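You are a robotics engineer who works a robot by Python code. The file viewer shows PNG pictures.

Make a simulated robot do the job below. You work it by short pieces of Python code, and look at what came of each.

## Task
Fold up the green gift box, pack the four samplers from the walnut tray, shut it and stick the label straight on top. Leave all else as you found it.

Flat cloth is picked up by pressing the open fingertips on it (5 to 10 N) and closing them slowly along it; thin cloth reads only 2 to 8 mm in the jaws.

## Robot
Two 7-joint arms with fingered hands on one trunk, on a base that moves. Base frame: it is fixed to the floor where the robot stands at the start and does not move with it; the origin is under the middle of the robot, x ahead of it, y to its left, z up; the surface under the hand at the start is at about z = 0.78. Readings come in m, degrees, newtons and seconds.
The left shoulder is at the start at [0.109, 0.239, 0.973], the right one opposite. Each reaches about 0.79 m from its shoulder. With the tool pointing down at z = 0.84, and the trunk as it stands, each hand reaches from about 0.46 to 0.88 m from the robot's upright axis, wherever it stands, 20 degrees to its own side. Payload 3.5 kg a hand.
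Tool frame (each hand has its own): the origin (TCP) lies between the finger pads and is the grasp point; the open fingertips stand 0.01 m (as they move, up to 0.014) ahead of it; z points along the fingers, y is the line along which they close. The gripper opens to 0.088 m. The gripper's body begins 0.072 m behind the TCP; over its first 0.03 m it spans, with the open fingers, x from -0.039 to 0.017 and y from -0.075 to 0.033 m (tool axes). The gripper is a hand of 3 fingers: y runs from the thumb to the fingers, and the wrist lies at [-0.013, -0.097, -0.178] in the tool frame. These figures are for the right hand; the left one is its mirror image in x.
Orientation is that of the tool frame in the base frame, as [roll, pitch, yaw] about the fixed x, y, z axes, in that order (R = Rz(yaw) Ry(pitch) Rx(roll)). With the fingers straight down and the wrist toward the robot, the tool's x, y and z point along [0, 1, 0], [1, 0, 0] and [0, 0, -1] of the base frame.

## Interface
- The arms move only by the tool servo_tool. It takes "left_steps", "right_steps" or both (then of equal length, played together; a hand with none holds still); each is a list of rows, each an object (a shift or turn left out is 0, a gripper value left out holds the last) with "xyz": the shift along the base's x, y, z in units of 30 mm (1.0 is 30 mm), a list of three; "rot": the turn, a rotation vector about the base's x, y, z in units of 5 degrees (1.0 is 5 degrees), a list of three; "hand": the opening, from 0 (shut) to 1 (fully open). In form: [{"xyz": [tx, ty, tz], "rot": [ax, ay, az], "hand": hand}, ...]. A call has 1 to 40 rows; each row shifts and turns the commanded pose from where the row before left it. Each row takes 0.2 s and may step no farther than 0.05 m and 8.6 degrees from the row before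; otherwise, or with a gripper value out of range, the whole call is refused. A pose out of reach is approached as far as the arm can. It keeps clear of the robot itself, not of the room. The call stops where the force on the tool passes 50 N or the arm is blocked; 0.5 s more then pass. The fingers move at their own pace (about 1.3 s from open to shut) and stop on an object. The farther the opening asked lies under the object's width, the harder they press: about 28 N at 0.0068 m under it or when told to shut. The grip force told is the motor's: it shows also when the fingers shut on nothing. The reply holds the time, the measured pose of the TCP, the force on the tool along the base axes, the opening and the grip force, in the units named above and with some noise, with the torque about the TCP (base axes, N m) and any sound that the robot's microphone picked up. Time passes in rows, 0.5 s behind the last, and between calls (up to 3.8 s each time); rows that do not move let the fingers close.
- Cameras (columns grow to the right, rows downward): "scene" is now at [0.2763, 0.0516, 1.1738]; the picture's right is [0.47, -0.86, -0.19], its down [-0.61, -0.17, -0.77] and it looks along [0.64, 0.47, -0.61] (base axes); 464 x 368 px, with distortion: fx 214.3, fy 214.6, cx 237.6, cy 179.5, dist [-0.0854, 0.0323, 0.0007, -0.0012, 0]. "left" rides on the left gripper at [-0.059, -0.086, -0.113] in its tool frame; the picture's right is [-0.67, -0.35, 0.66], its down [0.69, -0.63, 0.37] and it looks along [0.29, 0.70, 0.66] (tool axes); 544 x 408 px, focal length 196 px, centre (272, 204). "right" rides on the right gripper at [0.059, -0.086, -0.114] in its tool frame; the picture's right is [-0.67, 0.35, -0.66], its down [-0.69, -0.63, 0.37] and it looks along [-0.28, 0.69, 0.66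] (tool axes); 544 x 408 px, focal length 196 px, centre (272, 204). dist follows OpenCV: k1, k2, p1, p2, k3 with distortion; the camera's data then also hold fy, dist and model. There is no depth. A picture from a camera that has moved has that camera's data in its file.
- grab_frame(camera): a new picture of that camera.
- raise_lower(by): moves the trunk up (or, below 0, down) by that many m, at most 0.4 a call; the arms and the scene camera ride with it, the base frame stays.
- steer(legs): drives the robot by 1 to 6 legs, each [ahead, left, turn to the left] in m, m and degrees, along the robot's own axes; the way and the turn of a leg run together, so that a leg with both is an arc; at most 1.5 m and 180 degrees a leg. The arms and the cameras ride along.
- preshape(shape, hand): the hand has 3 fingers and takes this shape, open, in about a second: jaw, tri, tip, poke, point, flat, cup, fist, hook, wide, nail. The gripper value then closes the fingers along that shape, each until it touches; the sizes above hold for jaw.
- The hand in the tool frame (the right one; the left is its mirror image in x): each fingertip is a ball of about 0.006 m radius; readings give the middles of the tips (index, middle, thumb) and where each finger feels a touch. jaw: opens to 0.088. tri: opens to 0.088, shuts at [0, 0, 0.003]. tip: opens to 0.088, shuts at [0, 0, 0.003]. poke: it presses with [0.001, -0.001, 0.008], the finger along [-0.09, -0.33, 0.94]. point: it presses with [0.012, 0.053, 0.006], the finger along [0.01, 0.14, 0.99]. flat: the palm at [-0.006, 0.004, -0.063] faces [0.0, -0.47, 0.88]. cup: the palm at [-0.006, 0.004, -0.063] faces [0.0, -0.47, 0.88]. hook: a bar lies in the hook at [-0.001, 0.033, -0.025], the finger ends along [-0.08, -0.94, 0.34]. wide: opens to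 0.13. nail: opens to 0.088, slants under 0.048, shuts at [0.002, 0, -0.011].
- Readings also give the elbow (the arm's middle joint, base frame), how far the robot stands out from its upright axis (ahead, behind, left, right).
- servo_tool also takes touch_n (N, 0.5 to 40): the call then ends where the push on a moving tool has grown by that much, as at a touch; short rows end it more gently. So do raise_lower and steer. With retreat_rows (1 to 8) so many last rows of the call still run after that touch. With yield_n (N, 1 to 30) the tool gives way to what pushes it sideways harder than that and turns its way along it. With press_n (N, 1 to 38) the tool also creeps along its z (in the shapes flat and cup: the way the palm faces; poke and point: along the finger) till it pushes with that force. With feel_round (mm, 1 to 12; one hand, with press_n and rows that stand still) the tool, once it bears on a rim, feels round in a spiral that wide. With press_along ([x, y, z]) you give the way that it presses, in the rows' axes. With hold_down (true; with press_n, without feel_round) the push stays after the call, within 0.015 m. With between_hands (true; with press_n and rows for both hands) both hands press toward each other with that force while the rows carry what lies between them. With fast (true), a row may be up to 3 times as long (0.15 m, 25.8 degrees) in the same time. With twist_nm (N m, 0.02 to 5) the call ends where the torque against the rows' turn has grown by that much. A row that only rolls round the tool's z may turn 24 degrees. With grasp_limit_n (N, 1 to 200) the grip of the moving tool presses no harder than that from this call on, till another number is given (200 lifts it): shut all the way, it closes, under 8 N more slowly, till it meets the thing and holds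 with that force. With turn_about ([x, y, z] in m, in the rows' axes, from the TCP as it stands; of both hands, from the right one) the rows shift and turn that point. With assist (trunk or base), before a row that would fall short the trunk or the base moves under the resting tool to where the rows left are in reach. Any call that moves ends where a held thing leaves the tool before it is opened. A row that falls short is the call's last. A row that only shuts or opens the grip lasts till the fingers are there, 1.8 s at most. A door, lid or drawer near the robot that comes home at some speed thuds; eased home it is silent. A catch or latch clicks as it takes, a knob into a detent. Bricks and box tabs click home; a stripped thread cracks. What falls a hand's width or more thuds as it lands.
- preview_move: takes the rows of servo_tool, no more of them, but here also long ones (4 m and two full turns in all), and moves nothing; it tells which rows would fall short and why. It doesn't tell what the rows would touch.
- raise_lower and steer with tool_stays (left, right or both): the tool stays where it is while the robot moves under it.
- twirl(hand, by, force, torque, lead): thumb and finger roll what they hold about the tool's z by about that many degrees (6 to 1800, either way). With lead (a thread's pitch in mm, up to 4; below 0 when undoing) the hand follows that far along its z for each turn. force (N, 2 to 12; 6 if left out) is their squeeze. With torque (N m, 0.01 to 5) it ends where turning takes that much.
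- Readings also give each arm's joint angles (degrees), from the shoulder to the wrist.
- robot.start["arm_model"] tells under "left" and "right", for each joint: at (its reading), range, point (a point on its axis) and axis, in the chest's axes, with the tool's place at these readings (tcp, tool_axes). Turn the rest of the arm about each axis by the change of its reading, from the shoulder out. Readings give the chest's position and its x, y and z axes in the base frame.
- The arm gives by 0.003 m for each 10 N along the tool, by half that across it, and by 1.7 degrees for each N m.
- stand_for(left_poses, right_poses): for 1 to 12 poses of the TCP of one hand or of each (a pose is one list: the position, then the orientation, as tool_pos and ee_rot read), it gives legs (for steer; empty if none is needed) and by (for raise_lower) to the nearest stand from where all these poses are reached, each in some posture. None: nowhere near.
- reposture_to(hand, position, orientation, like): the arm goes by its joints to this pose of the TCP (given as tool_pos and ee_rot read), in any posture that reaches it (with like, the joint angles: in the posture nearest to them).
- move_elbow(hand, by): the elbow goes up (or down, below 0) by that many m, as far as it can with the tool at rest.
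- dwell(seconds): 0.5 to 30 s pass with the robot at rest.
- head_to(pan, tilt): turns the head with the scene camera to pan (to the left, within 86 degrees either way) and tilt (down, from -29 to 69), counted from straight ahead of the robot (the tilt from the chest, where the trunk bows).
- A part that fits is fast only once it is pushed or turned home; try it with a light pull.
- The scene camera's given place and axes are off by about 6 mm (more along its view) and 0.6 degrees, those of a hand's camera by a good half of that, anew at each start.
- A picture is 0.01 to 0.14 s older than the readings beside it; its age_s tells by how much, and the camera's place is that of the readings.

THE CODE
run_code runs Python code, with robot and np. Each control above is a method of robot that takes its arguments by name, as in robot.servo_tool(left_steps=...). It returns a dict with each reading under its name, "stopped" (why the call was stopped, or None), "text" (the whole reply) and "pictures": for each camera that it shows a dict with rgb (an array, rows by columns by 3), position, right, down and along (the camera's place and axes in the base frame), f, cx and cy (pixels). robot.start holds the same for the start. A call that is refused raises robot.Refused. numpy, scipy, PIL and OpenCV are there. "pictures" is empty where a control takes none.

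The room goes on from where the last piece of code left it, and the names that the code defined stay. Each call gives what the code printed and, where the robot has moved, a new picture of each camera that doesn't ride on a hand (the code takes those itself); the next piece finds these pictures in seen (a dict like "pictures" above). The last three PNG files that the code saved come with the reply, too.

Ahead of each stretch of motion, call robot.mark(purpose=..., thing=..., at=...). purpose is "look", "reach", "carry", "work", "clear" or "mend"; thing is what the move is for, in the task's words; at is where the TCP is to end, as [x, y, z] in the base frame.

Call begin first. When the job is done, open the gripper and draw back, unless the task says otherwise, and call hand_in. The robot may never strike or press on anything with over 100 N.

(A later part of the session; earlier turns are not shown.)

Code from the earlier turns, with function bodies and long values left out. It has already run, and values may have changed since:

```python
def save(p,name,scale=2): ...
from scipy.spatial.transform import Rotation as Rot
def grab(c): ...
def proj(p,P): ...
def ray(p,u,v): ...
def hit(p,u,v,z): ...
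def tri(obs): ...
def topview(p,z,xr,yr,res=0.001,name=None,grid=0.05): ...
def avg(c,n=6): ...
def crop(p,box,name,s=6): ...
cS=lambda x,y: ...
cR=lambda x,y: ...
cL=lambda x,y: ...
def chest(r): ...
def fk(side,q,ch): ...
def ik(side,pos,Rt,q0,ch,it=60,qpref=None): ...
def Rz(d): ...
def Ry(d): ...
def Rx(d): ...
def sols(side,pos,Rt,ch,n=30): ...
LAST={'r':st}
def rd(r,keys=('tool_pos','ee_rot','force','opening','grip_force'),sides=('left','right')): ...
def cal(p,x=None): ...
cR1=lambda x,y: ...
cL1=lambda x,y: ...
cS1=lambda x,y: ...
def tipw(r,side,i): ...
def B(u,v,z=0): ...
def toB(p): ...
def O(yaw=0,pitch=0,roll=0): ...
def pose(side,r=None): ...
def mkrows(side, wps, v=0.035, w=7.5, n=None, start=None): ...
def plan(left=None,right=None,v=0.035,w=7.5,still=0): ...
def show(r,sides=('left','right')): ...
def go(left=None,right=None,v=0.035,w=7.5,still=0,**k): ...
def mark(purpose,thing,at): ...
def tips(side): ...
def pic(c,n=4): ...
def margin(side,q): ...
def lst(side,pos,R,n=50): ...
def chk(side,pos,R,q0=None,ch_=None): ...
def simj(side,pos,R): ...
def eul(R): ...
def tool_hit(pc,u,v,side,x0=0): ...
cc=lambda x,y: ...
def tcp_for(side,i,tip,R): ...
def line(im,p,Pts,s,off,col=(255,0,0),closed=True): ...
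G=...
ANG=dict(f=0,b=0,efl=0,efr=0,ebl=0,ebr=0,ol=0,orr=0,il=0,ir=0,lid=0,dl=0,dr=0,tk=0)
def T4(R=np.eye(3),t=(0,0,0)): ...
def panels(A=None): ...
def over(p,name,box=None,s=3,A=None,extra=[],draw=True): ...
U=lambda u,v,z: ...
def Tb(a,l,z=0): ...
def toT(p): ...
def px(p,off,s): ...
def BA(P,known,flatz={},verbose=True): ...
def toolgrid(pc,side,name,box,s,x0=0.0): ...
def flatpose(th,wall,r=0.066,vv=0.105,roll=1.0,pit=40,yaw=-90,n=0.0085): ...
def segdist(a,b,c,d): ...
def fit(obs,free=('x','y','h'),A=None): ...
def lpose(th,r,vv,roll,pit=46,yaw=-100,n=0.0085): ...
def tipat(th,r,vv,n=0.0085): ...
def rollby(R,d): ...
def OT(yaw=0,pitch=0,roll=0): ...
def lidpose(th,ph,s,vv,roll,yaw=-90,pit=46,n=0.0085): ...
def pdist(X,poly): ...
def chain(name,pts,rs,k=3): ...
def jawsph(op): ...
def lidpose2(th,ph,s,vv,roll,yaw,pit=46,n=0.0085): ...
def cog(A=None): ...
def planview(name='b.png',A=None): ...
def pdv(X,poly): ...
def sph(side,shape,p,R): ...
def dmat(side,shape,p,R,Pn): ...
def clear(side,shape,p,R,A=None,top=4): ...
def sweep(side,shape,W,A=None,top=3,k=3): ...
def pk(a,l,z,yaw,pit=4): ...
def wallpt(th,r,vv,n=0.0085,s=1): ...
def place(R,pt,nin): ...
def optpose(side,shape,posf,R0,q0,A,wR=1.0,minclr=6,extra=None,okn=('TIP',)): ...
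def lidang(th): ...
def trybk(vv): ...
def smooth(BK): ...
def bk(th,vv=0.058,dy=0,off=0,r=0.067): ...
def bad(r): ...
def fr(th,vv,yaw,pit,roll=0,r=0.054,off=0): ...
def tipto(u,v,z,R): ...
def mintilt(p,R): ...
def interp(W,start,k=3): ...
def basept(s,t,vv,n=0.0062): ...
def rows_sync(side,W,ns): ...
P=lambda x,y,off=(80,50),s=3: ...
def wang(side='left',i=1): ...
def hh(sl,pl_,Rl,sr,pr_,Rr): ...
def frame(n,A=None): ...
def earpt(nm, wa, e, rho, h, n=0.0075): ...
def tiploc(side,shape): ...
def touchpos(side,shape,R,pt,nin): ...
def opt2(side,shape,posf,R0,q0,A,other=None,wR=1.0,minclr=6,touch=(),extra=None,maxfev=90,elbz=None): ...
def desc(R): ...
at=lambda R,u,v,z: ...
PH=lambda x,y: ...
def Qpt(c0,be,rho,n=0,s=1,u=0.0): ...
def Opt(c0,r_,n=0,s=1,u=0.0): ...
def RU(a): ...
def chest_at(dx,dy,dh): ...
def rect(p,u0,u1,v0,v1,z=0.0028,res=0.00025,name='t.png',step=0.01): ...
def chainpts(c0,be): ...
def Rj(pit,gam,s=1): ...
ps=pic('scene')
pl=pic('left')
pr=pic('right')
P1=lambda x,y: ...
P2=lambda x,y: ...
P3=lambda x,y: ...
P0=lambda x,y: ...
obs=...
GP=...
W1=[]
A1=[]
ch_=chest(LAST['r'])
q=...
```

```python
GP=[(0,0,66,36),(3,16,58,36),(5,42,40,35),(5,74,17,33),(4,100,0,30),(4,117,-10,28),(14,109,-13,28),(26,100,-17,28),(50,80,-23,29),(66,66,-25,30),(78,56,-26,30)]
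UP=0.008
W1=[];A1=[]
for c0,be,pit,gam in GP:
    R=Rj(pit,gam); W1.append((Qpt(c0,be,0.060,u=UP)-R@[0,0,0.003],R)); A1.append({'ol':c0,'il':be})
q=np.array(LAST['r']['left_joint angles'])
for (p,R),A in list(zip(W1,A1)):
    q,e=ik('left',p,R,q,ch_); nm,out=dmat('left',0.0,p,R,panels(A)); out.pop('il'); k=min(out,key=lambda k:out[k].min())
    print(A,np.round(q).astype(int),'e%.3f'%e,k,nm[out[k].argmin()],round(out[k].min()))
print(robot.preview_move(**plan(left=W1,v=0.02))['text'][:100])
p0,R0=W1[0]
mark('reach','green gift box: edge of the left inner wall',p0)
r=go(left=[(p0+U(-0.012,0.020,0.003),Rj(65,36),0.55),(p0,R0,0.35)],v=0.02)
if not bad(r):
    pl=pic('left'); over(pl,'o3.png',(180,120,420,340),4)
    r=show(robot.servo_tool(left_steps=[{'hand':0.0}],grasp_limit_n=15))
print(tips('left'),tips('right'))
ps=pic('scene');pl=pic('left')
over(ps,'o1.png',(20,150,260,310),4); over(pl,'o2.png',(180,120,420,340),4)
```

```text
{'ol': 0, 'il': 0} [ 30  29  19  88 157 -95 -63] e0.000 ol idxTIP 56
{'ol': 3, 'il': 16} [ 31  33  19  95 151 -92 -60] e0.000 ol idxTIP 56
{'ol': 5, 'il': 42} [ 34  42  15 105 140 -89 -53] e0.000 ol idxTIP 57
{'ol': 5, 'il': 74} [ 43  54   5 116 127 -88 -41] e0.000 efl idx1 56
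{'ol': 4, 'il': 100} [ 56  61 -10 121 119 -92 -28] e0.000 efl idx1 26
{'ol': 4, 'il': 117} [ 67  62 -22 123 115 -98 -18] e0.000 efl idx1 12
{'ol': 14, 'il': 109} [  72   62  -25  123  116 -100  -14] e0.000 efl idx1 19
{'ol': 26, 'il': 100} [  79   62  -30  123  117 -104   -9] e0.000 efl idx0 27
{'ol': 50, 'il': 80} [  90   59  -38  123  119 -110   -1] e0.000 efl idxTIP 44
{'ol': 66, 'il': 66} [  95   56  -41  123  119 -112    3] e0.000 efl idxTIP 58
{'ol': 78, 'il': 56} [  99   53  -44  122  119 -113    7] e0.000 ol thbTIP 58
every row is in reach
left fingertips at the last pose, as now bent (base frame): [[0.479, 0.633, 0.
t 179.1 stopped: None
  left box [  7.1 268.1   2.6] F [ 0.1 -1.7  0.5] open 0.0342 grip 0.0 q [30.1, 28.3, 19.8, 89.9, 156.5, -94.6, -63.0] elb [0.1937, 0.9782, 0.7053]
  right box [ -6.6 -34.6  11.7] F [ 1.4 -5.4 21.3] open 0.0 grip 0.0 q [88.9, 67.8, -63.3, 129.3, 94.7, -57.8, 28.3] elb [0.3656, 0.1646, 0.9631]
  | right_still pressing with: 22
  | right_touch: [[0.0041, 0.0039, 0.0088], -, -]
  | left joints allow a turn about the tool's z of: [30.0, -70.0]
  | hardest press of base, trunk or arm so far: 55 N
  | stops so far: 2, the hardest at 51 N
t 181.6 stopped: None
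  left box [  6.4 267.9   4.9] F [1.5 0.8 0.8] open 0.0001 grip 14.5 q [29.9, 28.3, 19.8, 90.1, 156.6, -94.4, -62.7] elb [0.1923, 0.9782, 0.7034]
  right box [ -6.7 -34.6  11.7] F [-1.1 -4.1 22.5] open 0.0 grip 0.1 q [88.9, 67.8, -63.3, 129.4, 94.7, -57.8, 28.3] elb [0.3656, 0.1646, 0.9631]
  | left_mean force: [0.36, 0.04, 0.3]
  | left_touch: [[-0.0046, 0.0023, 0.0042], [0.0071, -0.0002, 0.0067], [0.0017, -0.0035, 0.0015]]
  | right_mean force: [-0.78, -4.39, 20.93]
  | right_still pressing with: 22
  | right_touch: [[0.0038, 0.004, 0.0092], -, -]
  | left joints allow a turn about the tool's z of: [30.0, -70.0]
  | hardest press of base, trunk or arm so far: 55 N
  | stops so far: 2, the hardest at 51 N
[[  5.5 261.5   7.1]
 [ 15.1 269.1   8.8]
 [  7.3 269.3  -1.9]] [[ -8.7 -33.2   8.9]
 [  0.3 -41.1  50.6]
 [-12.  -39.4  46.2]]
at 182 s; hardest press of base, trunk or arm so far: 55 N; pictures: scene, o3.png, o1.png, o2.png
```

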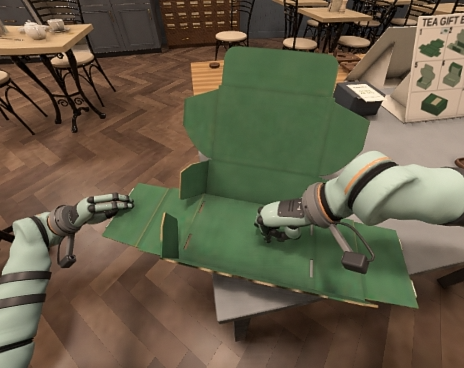

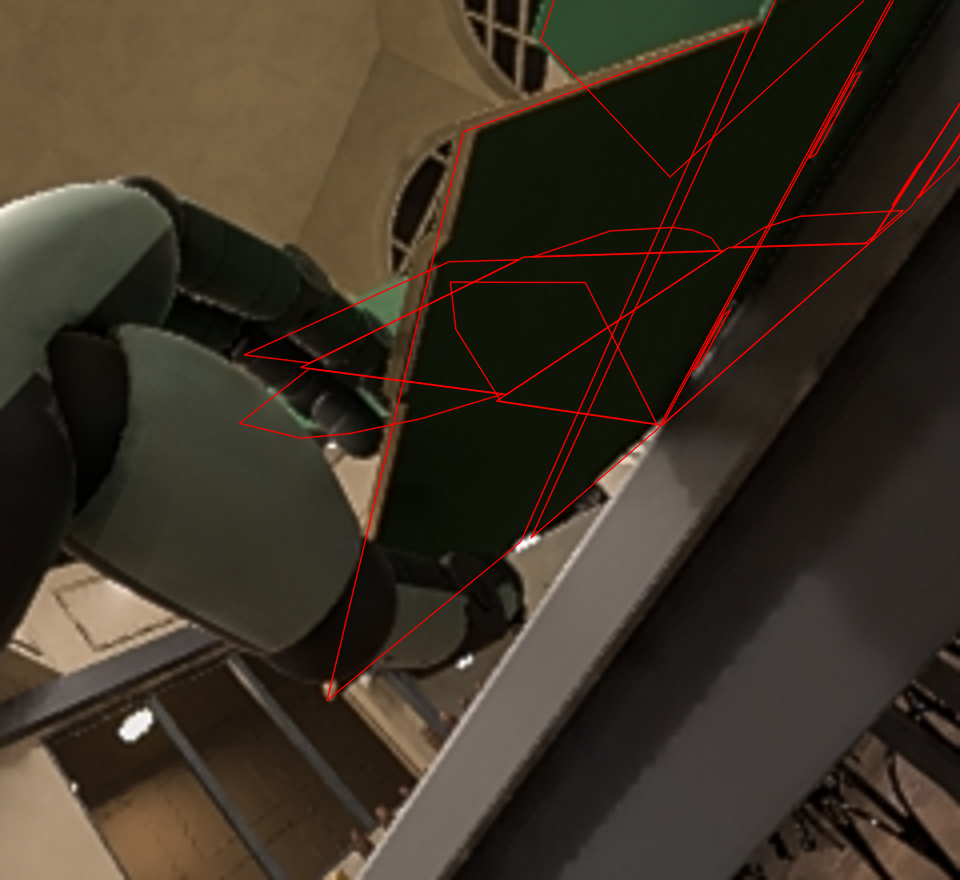

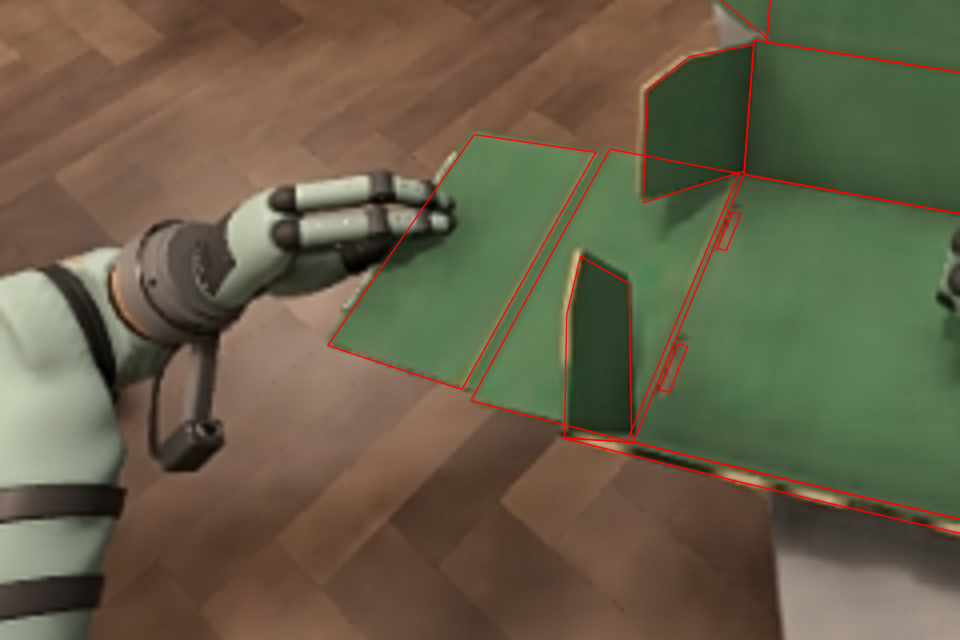

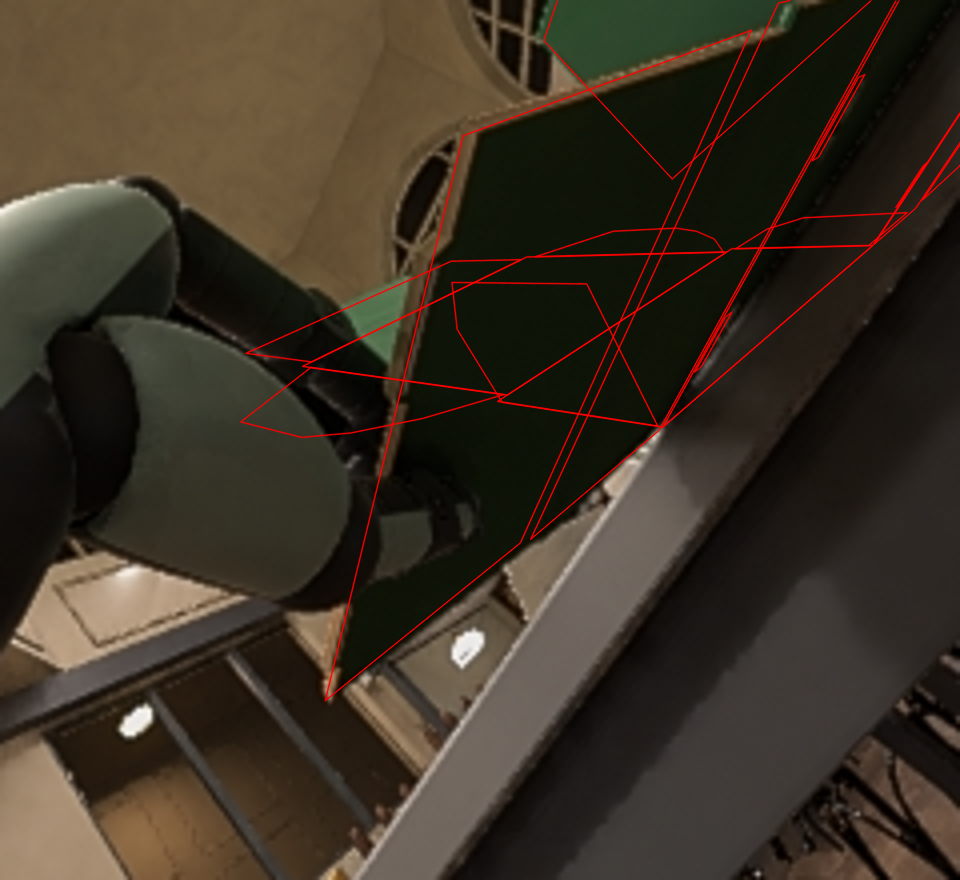

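```python
mark('work','green gift box: crease the left inner wall',W1[5][0])
r=go(left=W1[1:4],v=0.014,w=6)
print(tips('left'))
if not bad(r) and np.linalg.norm(r['left_force'])<12 and r['left_grip_force']>5:
    r=go(left=W1[4:6],v=0.014,w=6)
print(tips('left'),tips('right'))
ps=pic('scene');pl=pic('left');pr=pic('right')
ANG.update(ol=4,il=117)
over(ps,'o1.png',(40,90,300,310),4); over(pl,'o2.png',None,2); over(pr,'o3.png',(200,0,480,220),4)
```

```text
t 183.8 stopped: None
  left box [  6.7 218.7  72.4] F [-0.9  3.8  0.7] open 0.0003 grip 14.6 q [43.1, 52.5, 6.4, 117.0, 126.1, -90.5, -39.0] elb [0.2512, 1.0563, 0.8027]
  right box [ -6.6 -34.3  11.7] F [ 0.5 -4.7 20.7] open 0.0 grip 0.0 q [88.9, 67.8, -63.3, 129.3, 94.7, -57.8, 28.3] elb [0.3656, 0.1646, 0.9631]
  | left_touch: [[-0.0069, -0.0001, 0.0024], [0.0103, 0.0003, 0.003], [-0.0001, -0.0026, 0.0022]]
  | right_still pressing with: 22
  | right_touch: [[0.0035, 0.0038, 0.0095], -, -]
  | left joints allow a turn about the tool's z of: [210.0, -90.0]
  | hardest press of base, trunk or arm so far: 55 N
  | stops so far: 2, the hardest at 51 N
[[  3.1 213.9  68.1]
 [ 16.4 216.9  76.4]
 [  8.7 225.3  69.3]]
t 185.2 stopped: None
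  left box [  6.5 169.7  68.2] F [-2.6  2.9  0.7] open 0.0 grip 15.1 q [66.9, 59.7, -20.4, 124.1, 115.4, -101.1, -15.3] elb [0.3267, 1.0492, 0.8818]
  right box [ -6.8 -34.7  11.8] F [-0.3 -4.  19.8] open 0.0 grip 0.1 q [89.0, 67.9, -63.3, 129.4, 94.7, -57.8, 28.4] elb [0.3623, 0.1632, 0.9668]
  | left_touch: [[-0.005, -0.0001, 0.0015], [0.0087, 0.0001, 0.003], [-0.0006, -0.0027, 0.0025]]
  | right_still pressing with: 22
  | right_touch: [[0.0041, 0.0047, 0.0088], -, -]
  | left joints allow a turn about the tool's z of: [230.0, -70.0]
  | hardest press of base, trunk or arm so far: 55 N
  | stops so far: 2, the hardest at 51 N
[[  2.5 167.3  62.6]
 [ 16.6 163.8  67.9]
 [  8.4 177.   68.3]] [[ -8.7 -33.3   9. ]
 [  0.2 -41.2  50.7]
 [-12.1 -39.5  46.3]]
at 185 s; hardest press of base, trunk or arm so far: 55 N; pictures: scene, o1.png, o2.png, o3.png
```

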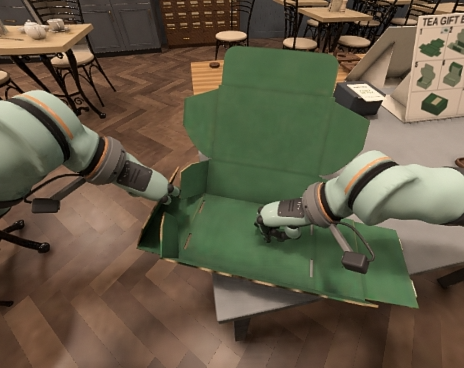

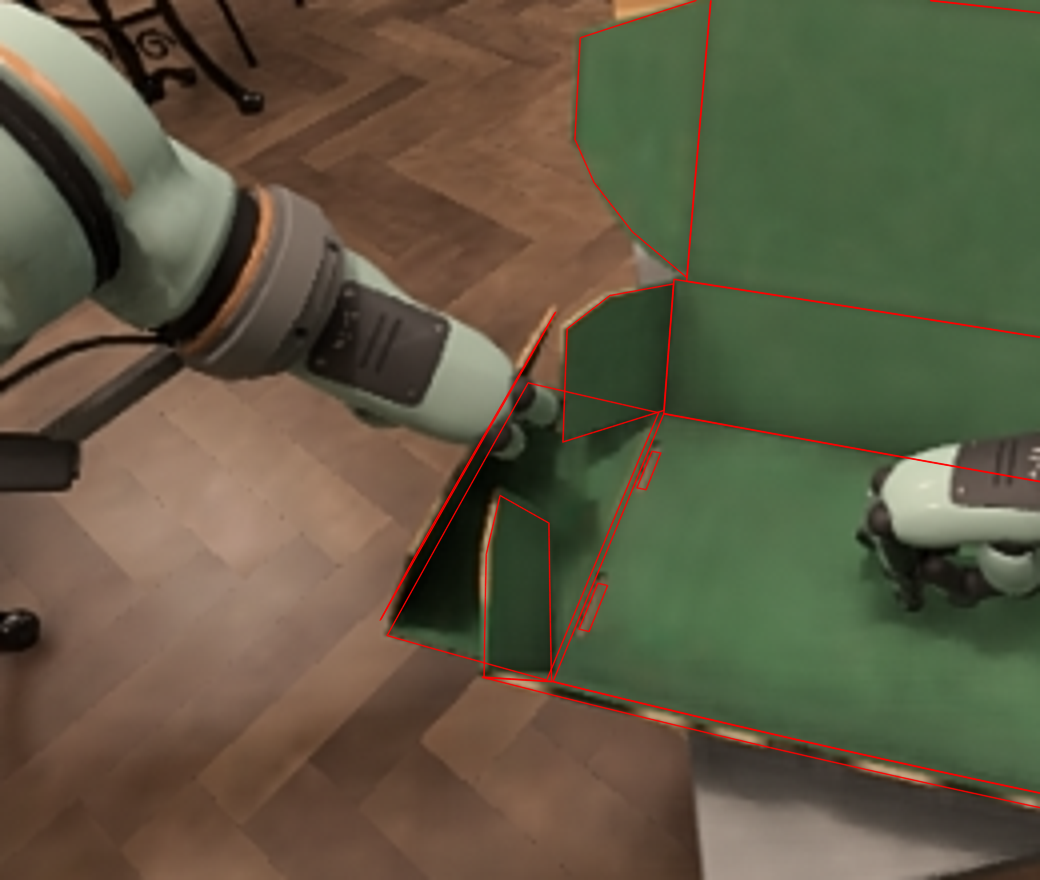

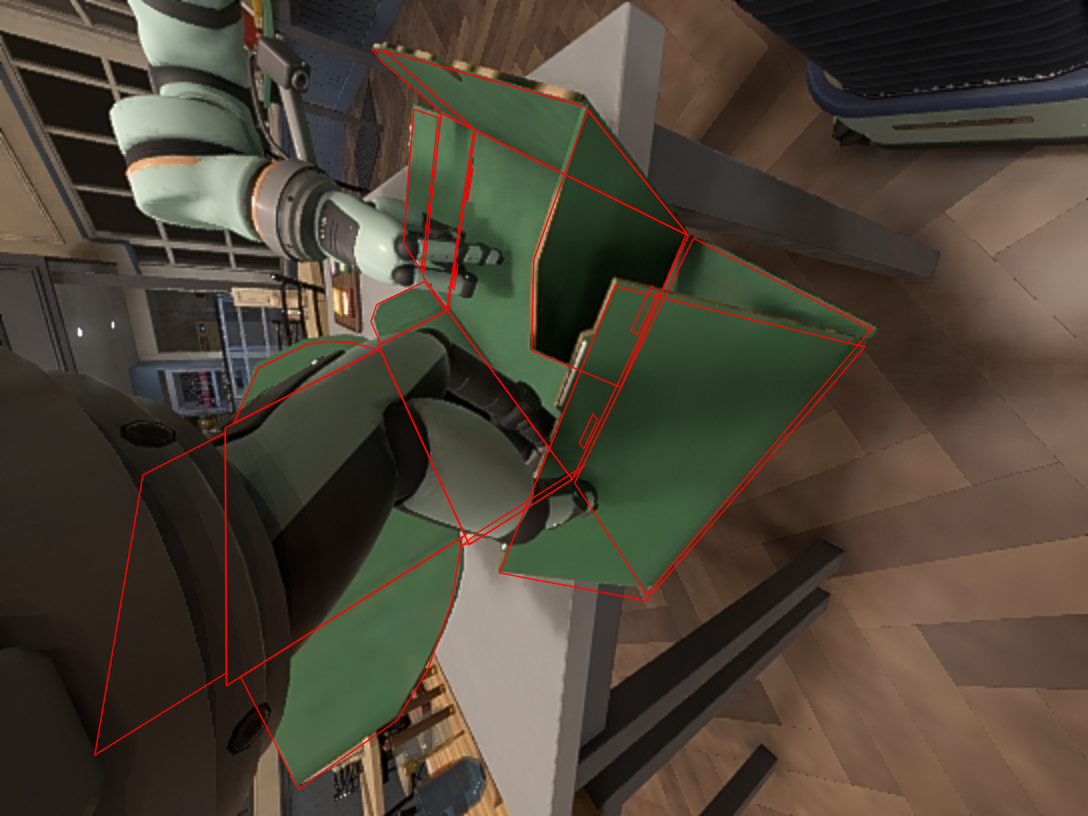

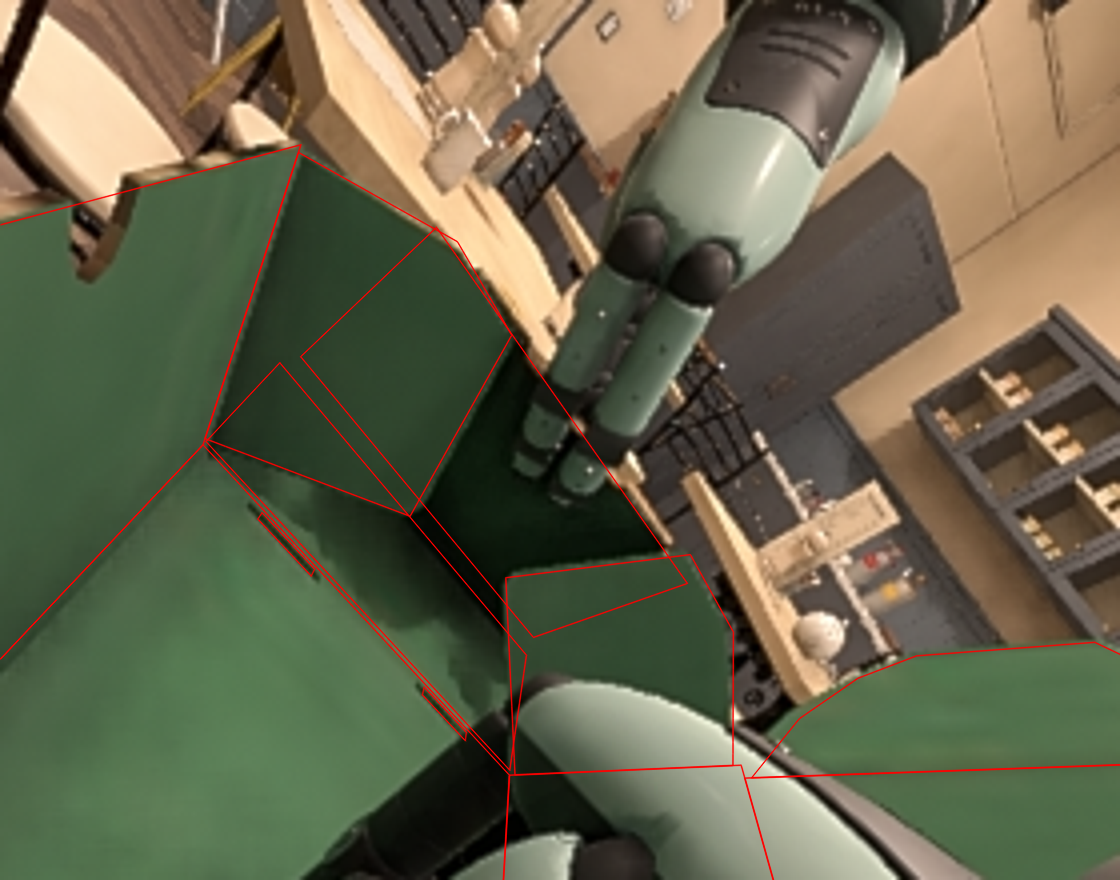

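```python
mark('work','green gift box: raise the left outer wall',W1[-1][0])
r=go(left=W1[6:],v=0.014,w=6)
print(tips('left'),tips('right'))
ps=pic('scene');pl=pic('left');pr=pic('right')
ANG.update(ol=78,il=56,efl=78,ebl=76)
over(ps,'o1.png',(40,60,300,310),4); over(pl,'o2.png',None,2); over(pr,'o3.png',(200,0,480,220),4)
```

```text
t 187.8 stopped: None
  left box [  5.5  91.4 129.6] F [-1.7  2.1  0.3] open 0.0 grip 15.0 q [99.2, 51.9, -43.2, 122.1, 120.8, -115.3, 8.9] elb [0.4044, 0.9672, 0.9836]
  right box [ -6.6 -34.9  11.9] F [-0.3 -5.  21.4] open 0.0 grip 0.1 q [89.0, 67.9, -63.2, 129.5, 94.7, -57.9, 28.4] elb [0.3641, 0.165, 0.967]
  | left_touch: [[-0.0035, 0.0003, 0.0025], [0.0119, 0.0011, 0.0033], [0.0013, -0.0031, 0.0029]]
  | right_still pressing with: 22
  | right_touch: [[0.0045, 0.0051, 0.0089], -, -]
  | left joints allow a turn about the tool's z of: [90.0, -90.0]
  | hardest press of base, trunk or arm so far: 55 N
  | stops so far: 2, the hardest at 51 N
[[  3.1  90.8 124.3]
 [ 16.9  85.7 129.1]
 [  7.4  98.4 131.6]] [[ -7.6 -32.8   9.6]
 [  0.4 -41.5  50.7]
 [-11.9 -39.8  46.4]]
at 188 s; hardest press of base, trunk or arm so far: 55 N; pictures: scene, o1.png, o2.png, o3.png
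```

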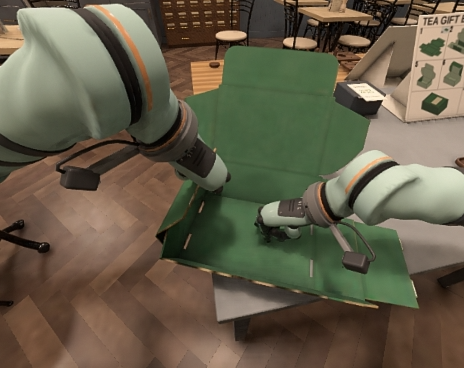

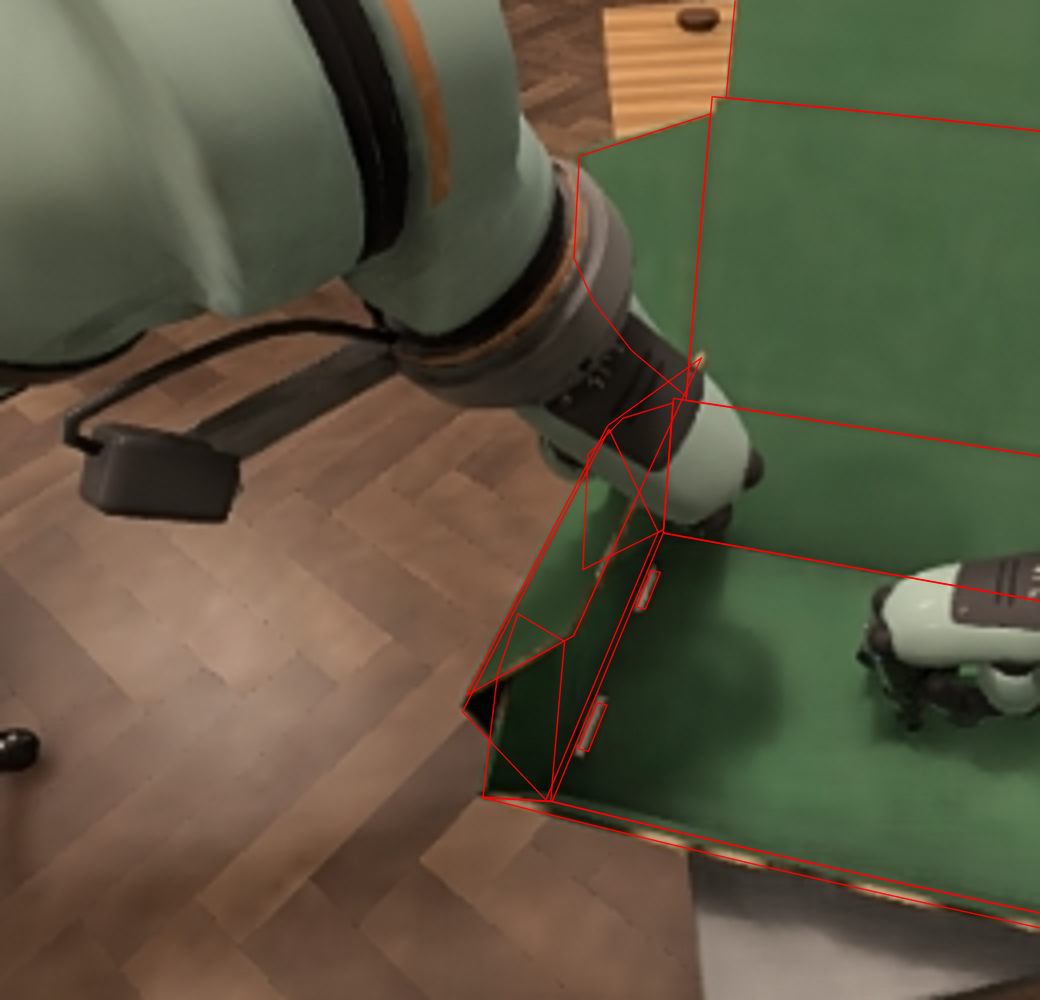

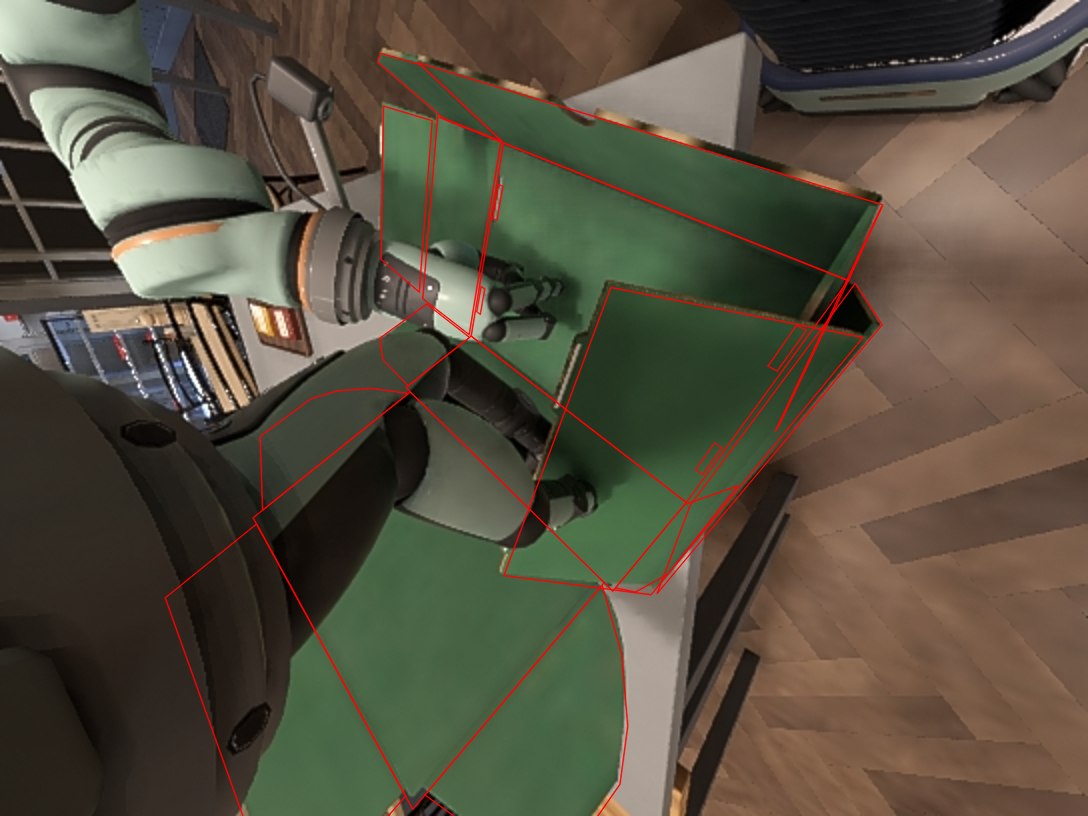

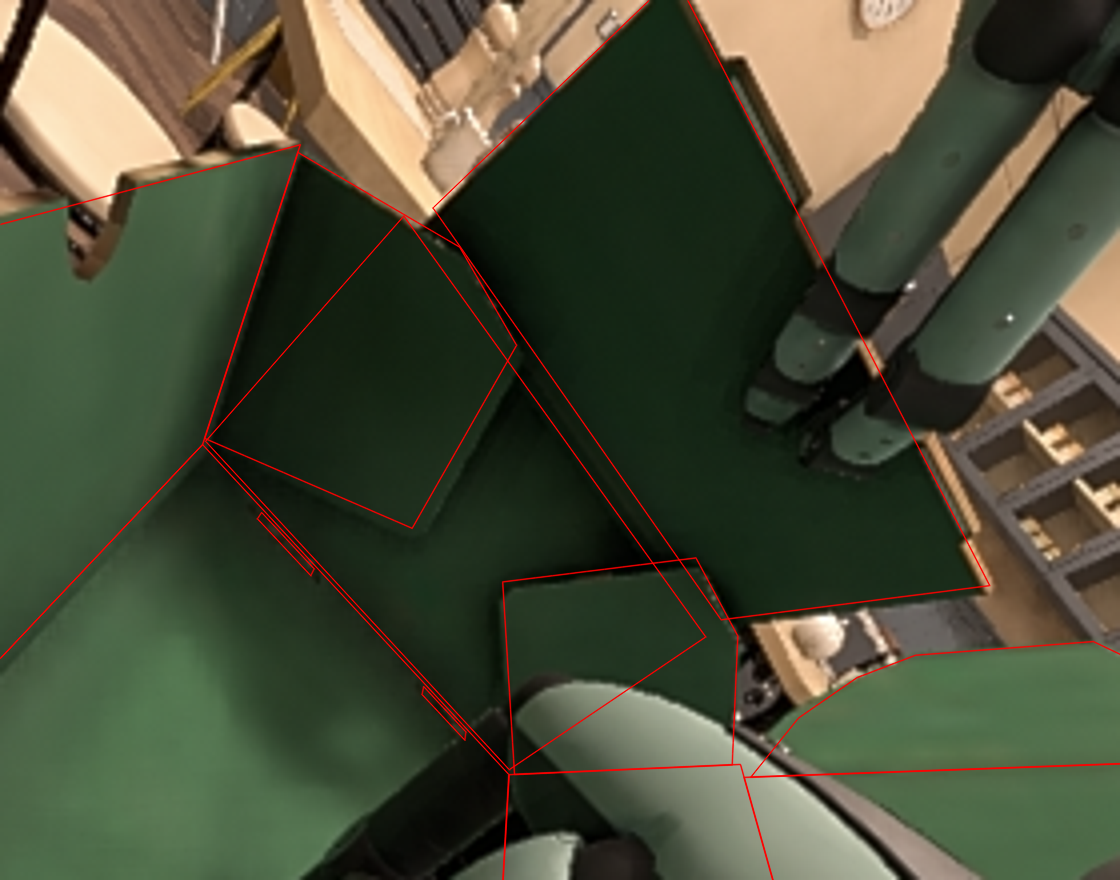

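```python
W2=[];A2=[]
for c0,be,pit,gam in [(85,63,-34,30),(89,76,-46,30)]:
    R=Rj(pit,gam); W2.append((Qpt(c0,be,0.060,u=UP-0.001)-R@[0,0,0.003],R)); A2.append({'ol':c0,'il':be,'efl':88,'ebl':88})
sweep('left',0.0,W2,A2,8,1); print([hh(0.0,p,R,'poke',*pose('right')) for p,R in W2])
pv=robot.preview_move(**plan(left=W2,v=0.01,w=5)); print(pv['text'][:200])
if pv['text'].startswith('every'):
    mark('work','green gift box: left outer wall upright',W2[-1][0])
    r=go(left=W2,v=0.01,w=5,touch_n=6,still=2)
    print(tips('left'),tips('right'))
    ps=pic('scene');pl=pic('left');pr=pic('right')
    ANG.update(ol=89,il=76,efl=89,ebl=89)
    over(ps,'o1.png',(40,60,300,310),4); over(pl,'o2.png',(200,0,544,340),3,draw=False); over(pr,'o3.png',(200,0,480,220),4)
```

```text
0 1.0 [ 105   47  -52  120  120 -120   14] e0.000 elb [0.15 0.27 0.22] thbTIP-il:-2 midTIP-il:-2 mid0-il:0 idxTIP-il:1 idx0-il:3 thb0-il:9 idx1-il:13 mid1-il:18
1 1.0 [ 112   41  -63  117  122 -126   20] e0.000 elb [0.15 0.23 0.24] midTIP-il:-2 thbTIP-il:-2 mid0-il:-1 idxTIP-il:1 idx0-il:2 thb0-il:10 idx1-il:13 mid1-il:18
['mid1~midroot:50', 'mid1~midroot:22']
every row is in reach
left fingertips at the last pose, as now bent (base frame): [[0.482, 0.642, 0.878], [0.494, 0.633, 0.881], [0.487, 0.645, 0.887]]
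t 190.0 stopped: stopped in row 6 (left hand): the force on the tool changed by as much as was asked; the commanded pose now lies on the row's line, as far along as the tool got
  left box [  7.9  64.4 112.1] F [-0.   1.   2.7] open 0.0002 grip 14.3 q [111.0, 43.9, -59.6, 118.9, 121.3, -123.4, 17.6] elb [0.4176, 0.911, 1.0205]
  right box [ -6.8 -35.2  11.9] F [-0.7 -4.1 21.4] open 0.0 grip 0.1 q [89.0, 68.0, -63.2, 129.5, 94.8, -57.8, 28.4] elb [0.3626, 0.1639, 0.9656]
  | left_touch: [[-0.0054, -0.0007, 0.0008], [0.0073, 0.0012, 0.0026], [0.0003, -0.0041, 0.0038]]
  | right_still pressing with: 22
  | right_touch: [[0.0046, 0.0051, 0.009], -, -]
  | left joints allow a turn about the tool's z of: [70.0, -110.0]
  | hardest press of base, trunk or arm so far: 55 N
  | stops so far: 2, the hardest at 51 N
  | stopped in row 6 (left hand): the force on the tool changed by as much as was asked; the commanded pose now lies on the row's line, as far along as the tool got
[[  4.8  64.8 106.5]
 [ 16.8  61.1 110.5]
 [  8.9  70.5 115.1]] [[ -7.8 -33.1   9.6]
 [  0.3 -41.8  50.7]
 [-12.1 -40.2  46.4]]
at 190 s; hardest press of base, trunk or arm so far: 55 N; pictures: scene, o1.png, o2.png, o3.png
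```

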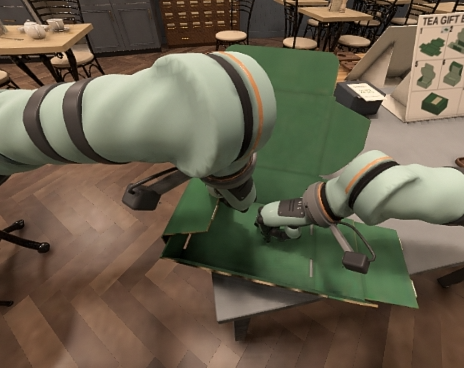

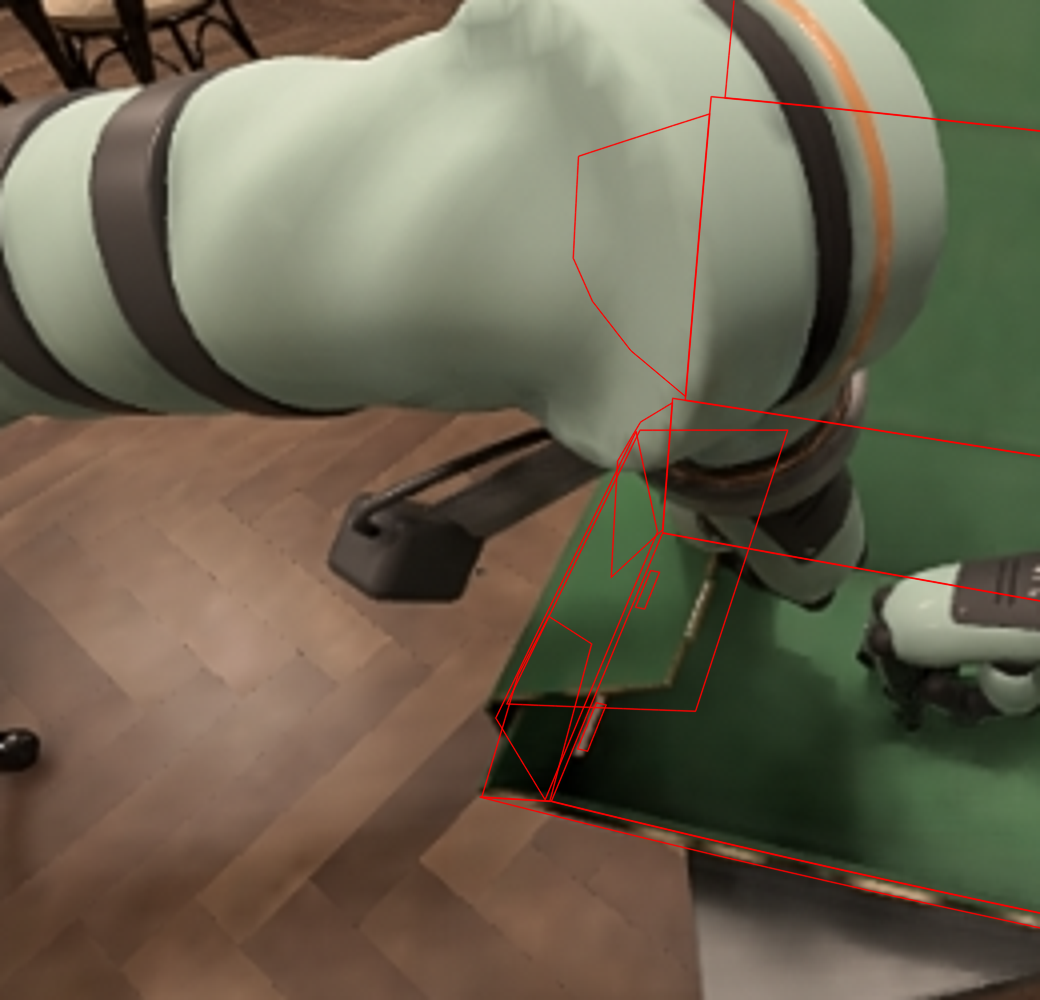

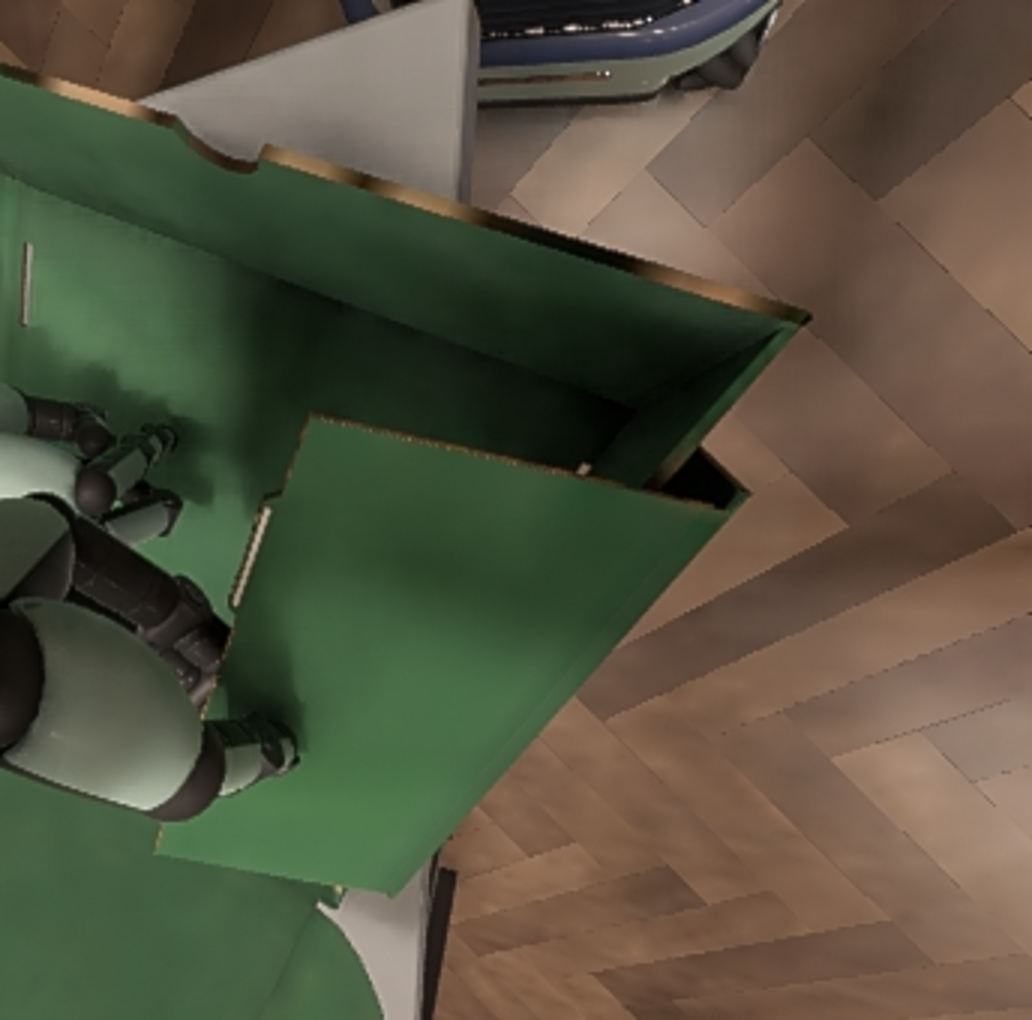

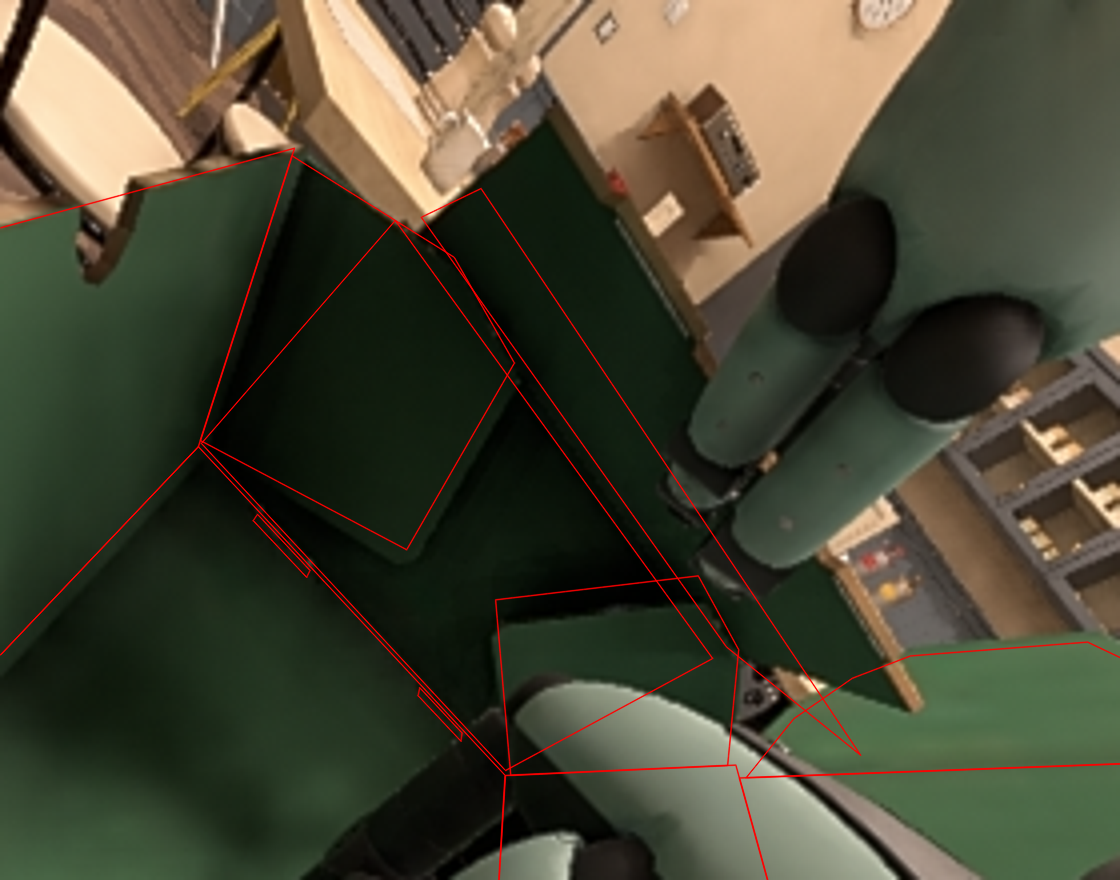

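```python
W3=[];A3=[]
for c0,be,pit,gam in [(78,61,-28,30),(62,62,-16,30),(48,63,-4,30)]:
    R=Rj(pit,gam); W3.append((Qpt(c0,be,0.060,u=UP-0.001)-R@[0,0,0.003],R)); A3.append({'ol':c0,'il':be})
ANG.update(ol=47,il=63,efl=71,ebl=66)
def lidpt(b,lid,s,vv,n=0.0075):
    t=np.radians(b); t2=np.radians(b+lid); p=np.array([0.078+G['hb']*np.cos(t)+s*np.cos(t2)+n*np.sin(t2),vv,0.0018+G['hb']*np.sin(t)+s*np.sin(t2)-n*np.cos(t2)]); return B(*p),U(-np.sin(t2),0,np.cos(t2))
q=np.array([80,55,-30,110,130,-105,-10.]); R=O(-90,35); WN=[];AN=[]; oth=('right','poke',*pose('right'))
for b_ in (58,68,78,88):
    pt,nin=lidpt(b_,2,0.090,0.160); A={'b':b_,'lid':2}
    p,R,q,e,c=opt2('left',0.0,lambda R:touchpos('left',0.0,R,pt,nin),R,q,A,oth,touch=('dl',),wR=2)
    WN.append((p,R));AN.append(A);print(b_,np.round(toB(p)*1000),np.round(q).astype(int),'e%.3f'%e,desc(R),clear('left',0.0,p,R,A,4))
for b_ in (80,90): 
    nm,out=dmat('right','poke',*pose('right'),panels({'b':b_,'lid':3})); print(b_,{k:(nm[out[k].argmin()],round(out[k].min())) for k in ('b','lid','tk','dr','ebr')})
```

```text
58 [173. 166. 139.] [  86   38  -16   50  150 -101  -31] e0.000 z[ 0.1  -0.68 -0.73] y[ 0.24 -0.7   0.68] idx0-dl:-5 mid1-dl:0 mid0-dl:1 thb0-dl:2
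68 [147. 164. 154.] [ 84  42 -20  55 155 -98  -8] e0.000 z[-0.14 -0.74 -0.66] y[ 0.51 -0.62  0.59] thb0-dl:-1 idx0-dl:0 idxTIP-dl:2 thbTIP-dl:3
78 [120. 163. 164.] [ 81  46 -19  66 154 -98  -8] e0.000 z[-0.11 -0.69 -0.72] y[ 0.43 -0.69  0.59] thb0-dl:-1 idxTIP-dl:2 idx0-dl:2 thbTIP-dl:2
88 [ 91. 163. 169.] [ 79  49 -17  76 153 -98 -11] e0.000 z[-0.04 -0.61 -0.79] y[ 0.31 -0.76  0.57] thb0-dl:-1 idxTIP-dl:1 thbTIP-dl:2 idx0-dl:2
80 {'b': ('flange', 65), 'lid': ('flange', 53), 'tk': ('wrist', 75), 'dr': ('wrist', 52), 'ebr': ('flange', 67)}
90 {'b': ('flange', 54), 'lid': ('wrist', 29), 'tk': ('wrist', 43), 'dr': ('wrist', 22), 'ebr': ('flange', 55)}
at 190 s; hardest press of base, trunk or arm so far: 55 N; pictures: none, as the robot has not moved
```

```python
def standoff(side,shape,R,pt,nin,A,names,tipl=np.array([0,0,0.003])):
    Pn=panels(A); d=0.06
    for it in range(30):
        p=pt-nin*d-R@tipl; nm,out=dmat(side,shape,p,R,Pn); m=min(out[k].min() for k in names)
        if m<0.3: break
        d-=m/1000*0.9
    return p
Rn=O(-92,38)
WN=[];AN=[]
for b_ in (58,70,80,89):
    pt,nin=lidpt(b_,2,0.092,0.160); A={'b':b_,'lid':2}; WN.append((standoff('left',0.0,Rn,pt,nin,A,['dl']),Rn)); AN.append(A)
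nin0=lidpt(58,2,0.09,0.16)[1]
pre=WN[0][0]-nin0*0.014
d1=U(0,*chainpts(48,63)[4])
Wr=[(W3[-1][0]+d1*0.008,W3[-1][1],0.3),(W3[-1][0]+d1*0.036+U(0,0.004,0),Rj(2,26),0.3),(B(0.05,0.195,0.170),Rj(18,12),0.1),(B(0.125,0.225,0.150),Rn,0.0),(pre+U(0,0.045,0),Rn,0.0)]
sweep('left',0.0,W3,A3,2,1); print()
p_,R_=W3[-1]
for w in Wr+[(pre,Rn,0)]+[(p,R,0) for p,R in WN[:1]]:
    for a in (0.33,0.67,1):
        p=p_*(1-a)+w[0]*a; R=Rot.from_rotvec(a*Rot.from_matrix(w[1]@R_.T).as_rotvec()).as_matrix()@R_; print(np.round(toB(p)*1000),clear('left',float(w[2]),p,R,None,3))
    p_,R_=w[0],w[1]
print(robot.preview_move(**plan(left=W3+Wr+[(pre,Rn)]+WN,v=0.035))['text'][:300])
```

```text
0 1.0 [ 100   52  -46  122  120 -115    9] e0.000 elb [0.14 0.3  0.21] thbTIP-il:-1 midTIP-il:-1
1 1.0 [  87   59  -32  123  120 -106   -3] e0.000 elb [0.12 0.36 0.17] midTIP-il:-1 thbTIP-il:-1
2 1.0 [ 73  62 -18 122 121 -97 -15] e0.000 elb [0.1  0.4  0.13] midTIP-il:-1 thbTIP-il:-1

[  6. 152. 128.] thbTIP-il:10 midTIP-il:13 idxTIP-il:15
[  6. 151. 130.] thbTIP-il:10 midTIP-il:13 idxTIP-il:15
[  6. 150. 133.] thbTIP-il:10 midTIP-il:14 idxTIP-il:15
[  6. 148. 141.] thbTIP-il:11 idxTIP-il:15 midTIP-il:15
[  6. 146. 150.] thbTIP-il:12 idxTIP-il:18 midTIP-il:20
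[  6. 144. 159.] thbTIP-il:16 idxTIP-il:24 midTIP-il:27
[ 20. 161. 163.] idxTIP-il:15 midTIP-il:20 thbTIP-il:23
[ 35. 178. 166.] idxTIP-il:25 midTIP-il:29 idx0-il:33
[ 50. 195. 170.] idxTIP-il:40 midTIP-il:43 idx0-il:47
[ 75. 205. 163.] idxTIP-il:48 midTIP-il:51 idx0-il:53
[100. 215. 157.] midTIP-dl:56 idxTIP-il:61 mid0-dl:61
[125. 225. 150.] midTIP-dl:44 mid0-dl:48 idxTIP-dl:52
[152. 219. 141.] midTIP-dl:28 mid0-dl:29 idxTIP-dl:31
[180. 213. 133.] mid1-dl:24 idx0-dl:24 mid0-dl:25
[207. 207. 124.] idx1-dl:27 idx0-dl:31 mid1-dl:37
[207. 192. 124.] idx1-dl:17 idx0-dl:22 mid1-dl:31
[207. 177. 124.] idx1-dl:13 idx0-dl:20 idxroot-dl:26
[207. 162. 124.] idx1-dl:10 idxroot-dl:19 idx0-dl:20
[203. 162. 126.] idx1-dl:6 idx0-dl:15 idxroot-dl:19
[199. 162. 129.] idx1-dl:3 idx0-dl:11 mid1-dl:17
[195. 162. 131.] idx1-dl:-2 idx0-dl:6 mid1-dl:13
left hand would fall short: row 17, 18, 19 (row 17: the arm is stretched; short by 0.007 m and 0.0 degrees; another posture of the arm reaches the last pose; with assist the robot looks for a place from which the rows are in reach)
left fingertips at the last pose, as now bent (base frame): [[0.581,
at 190 s; hardest press of base, trunk or arm so far: 55 N; pictures: scene
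```

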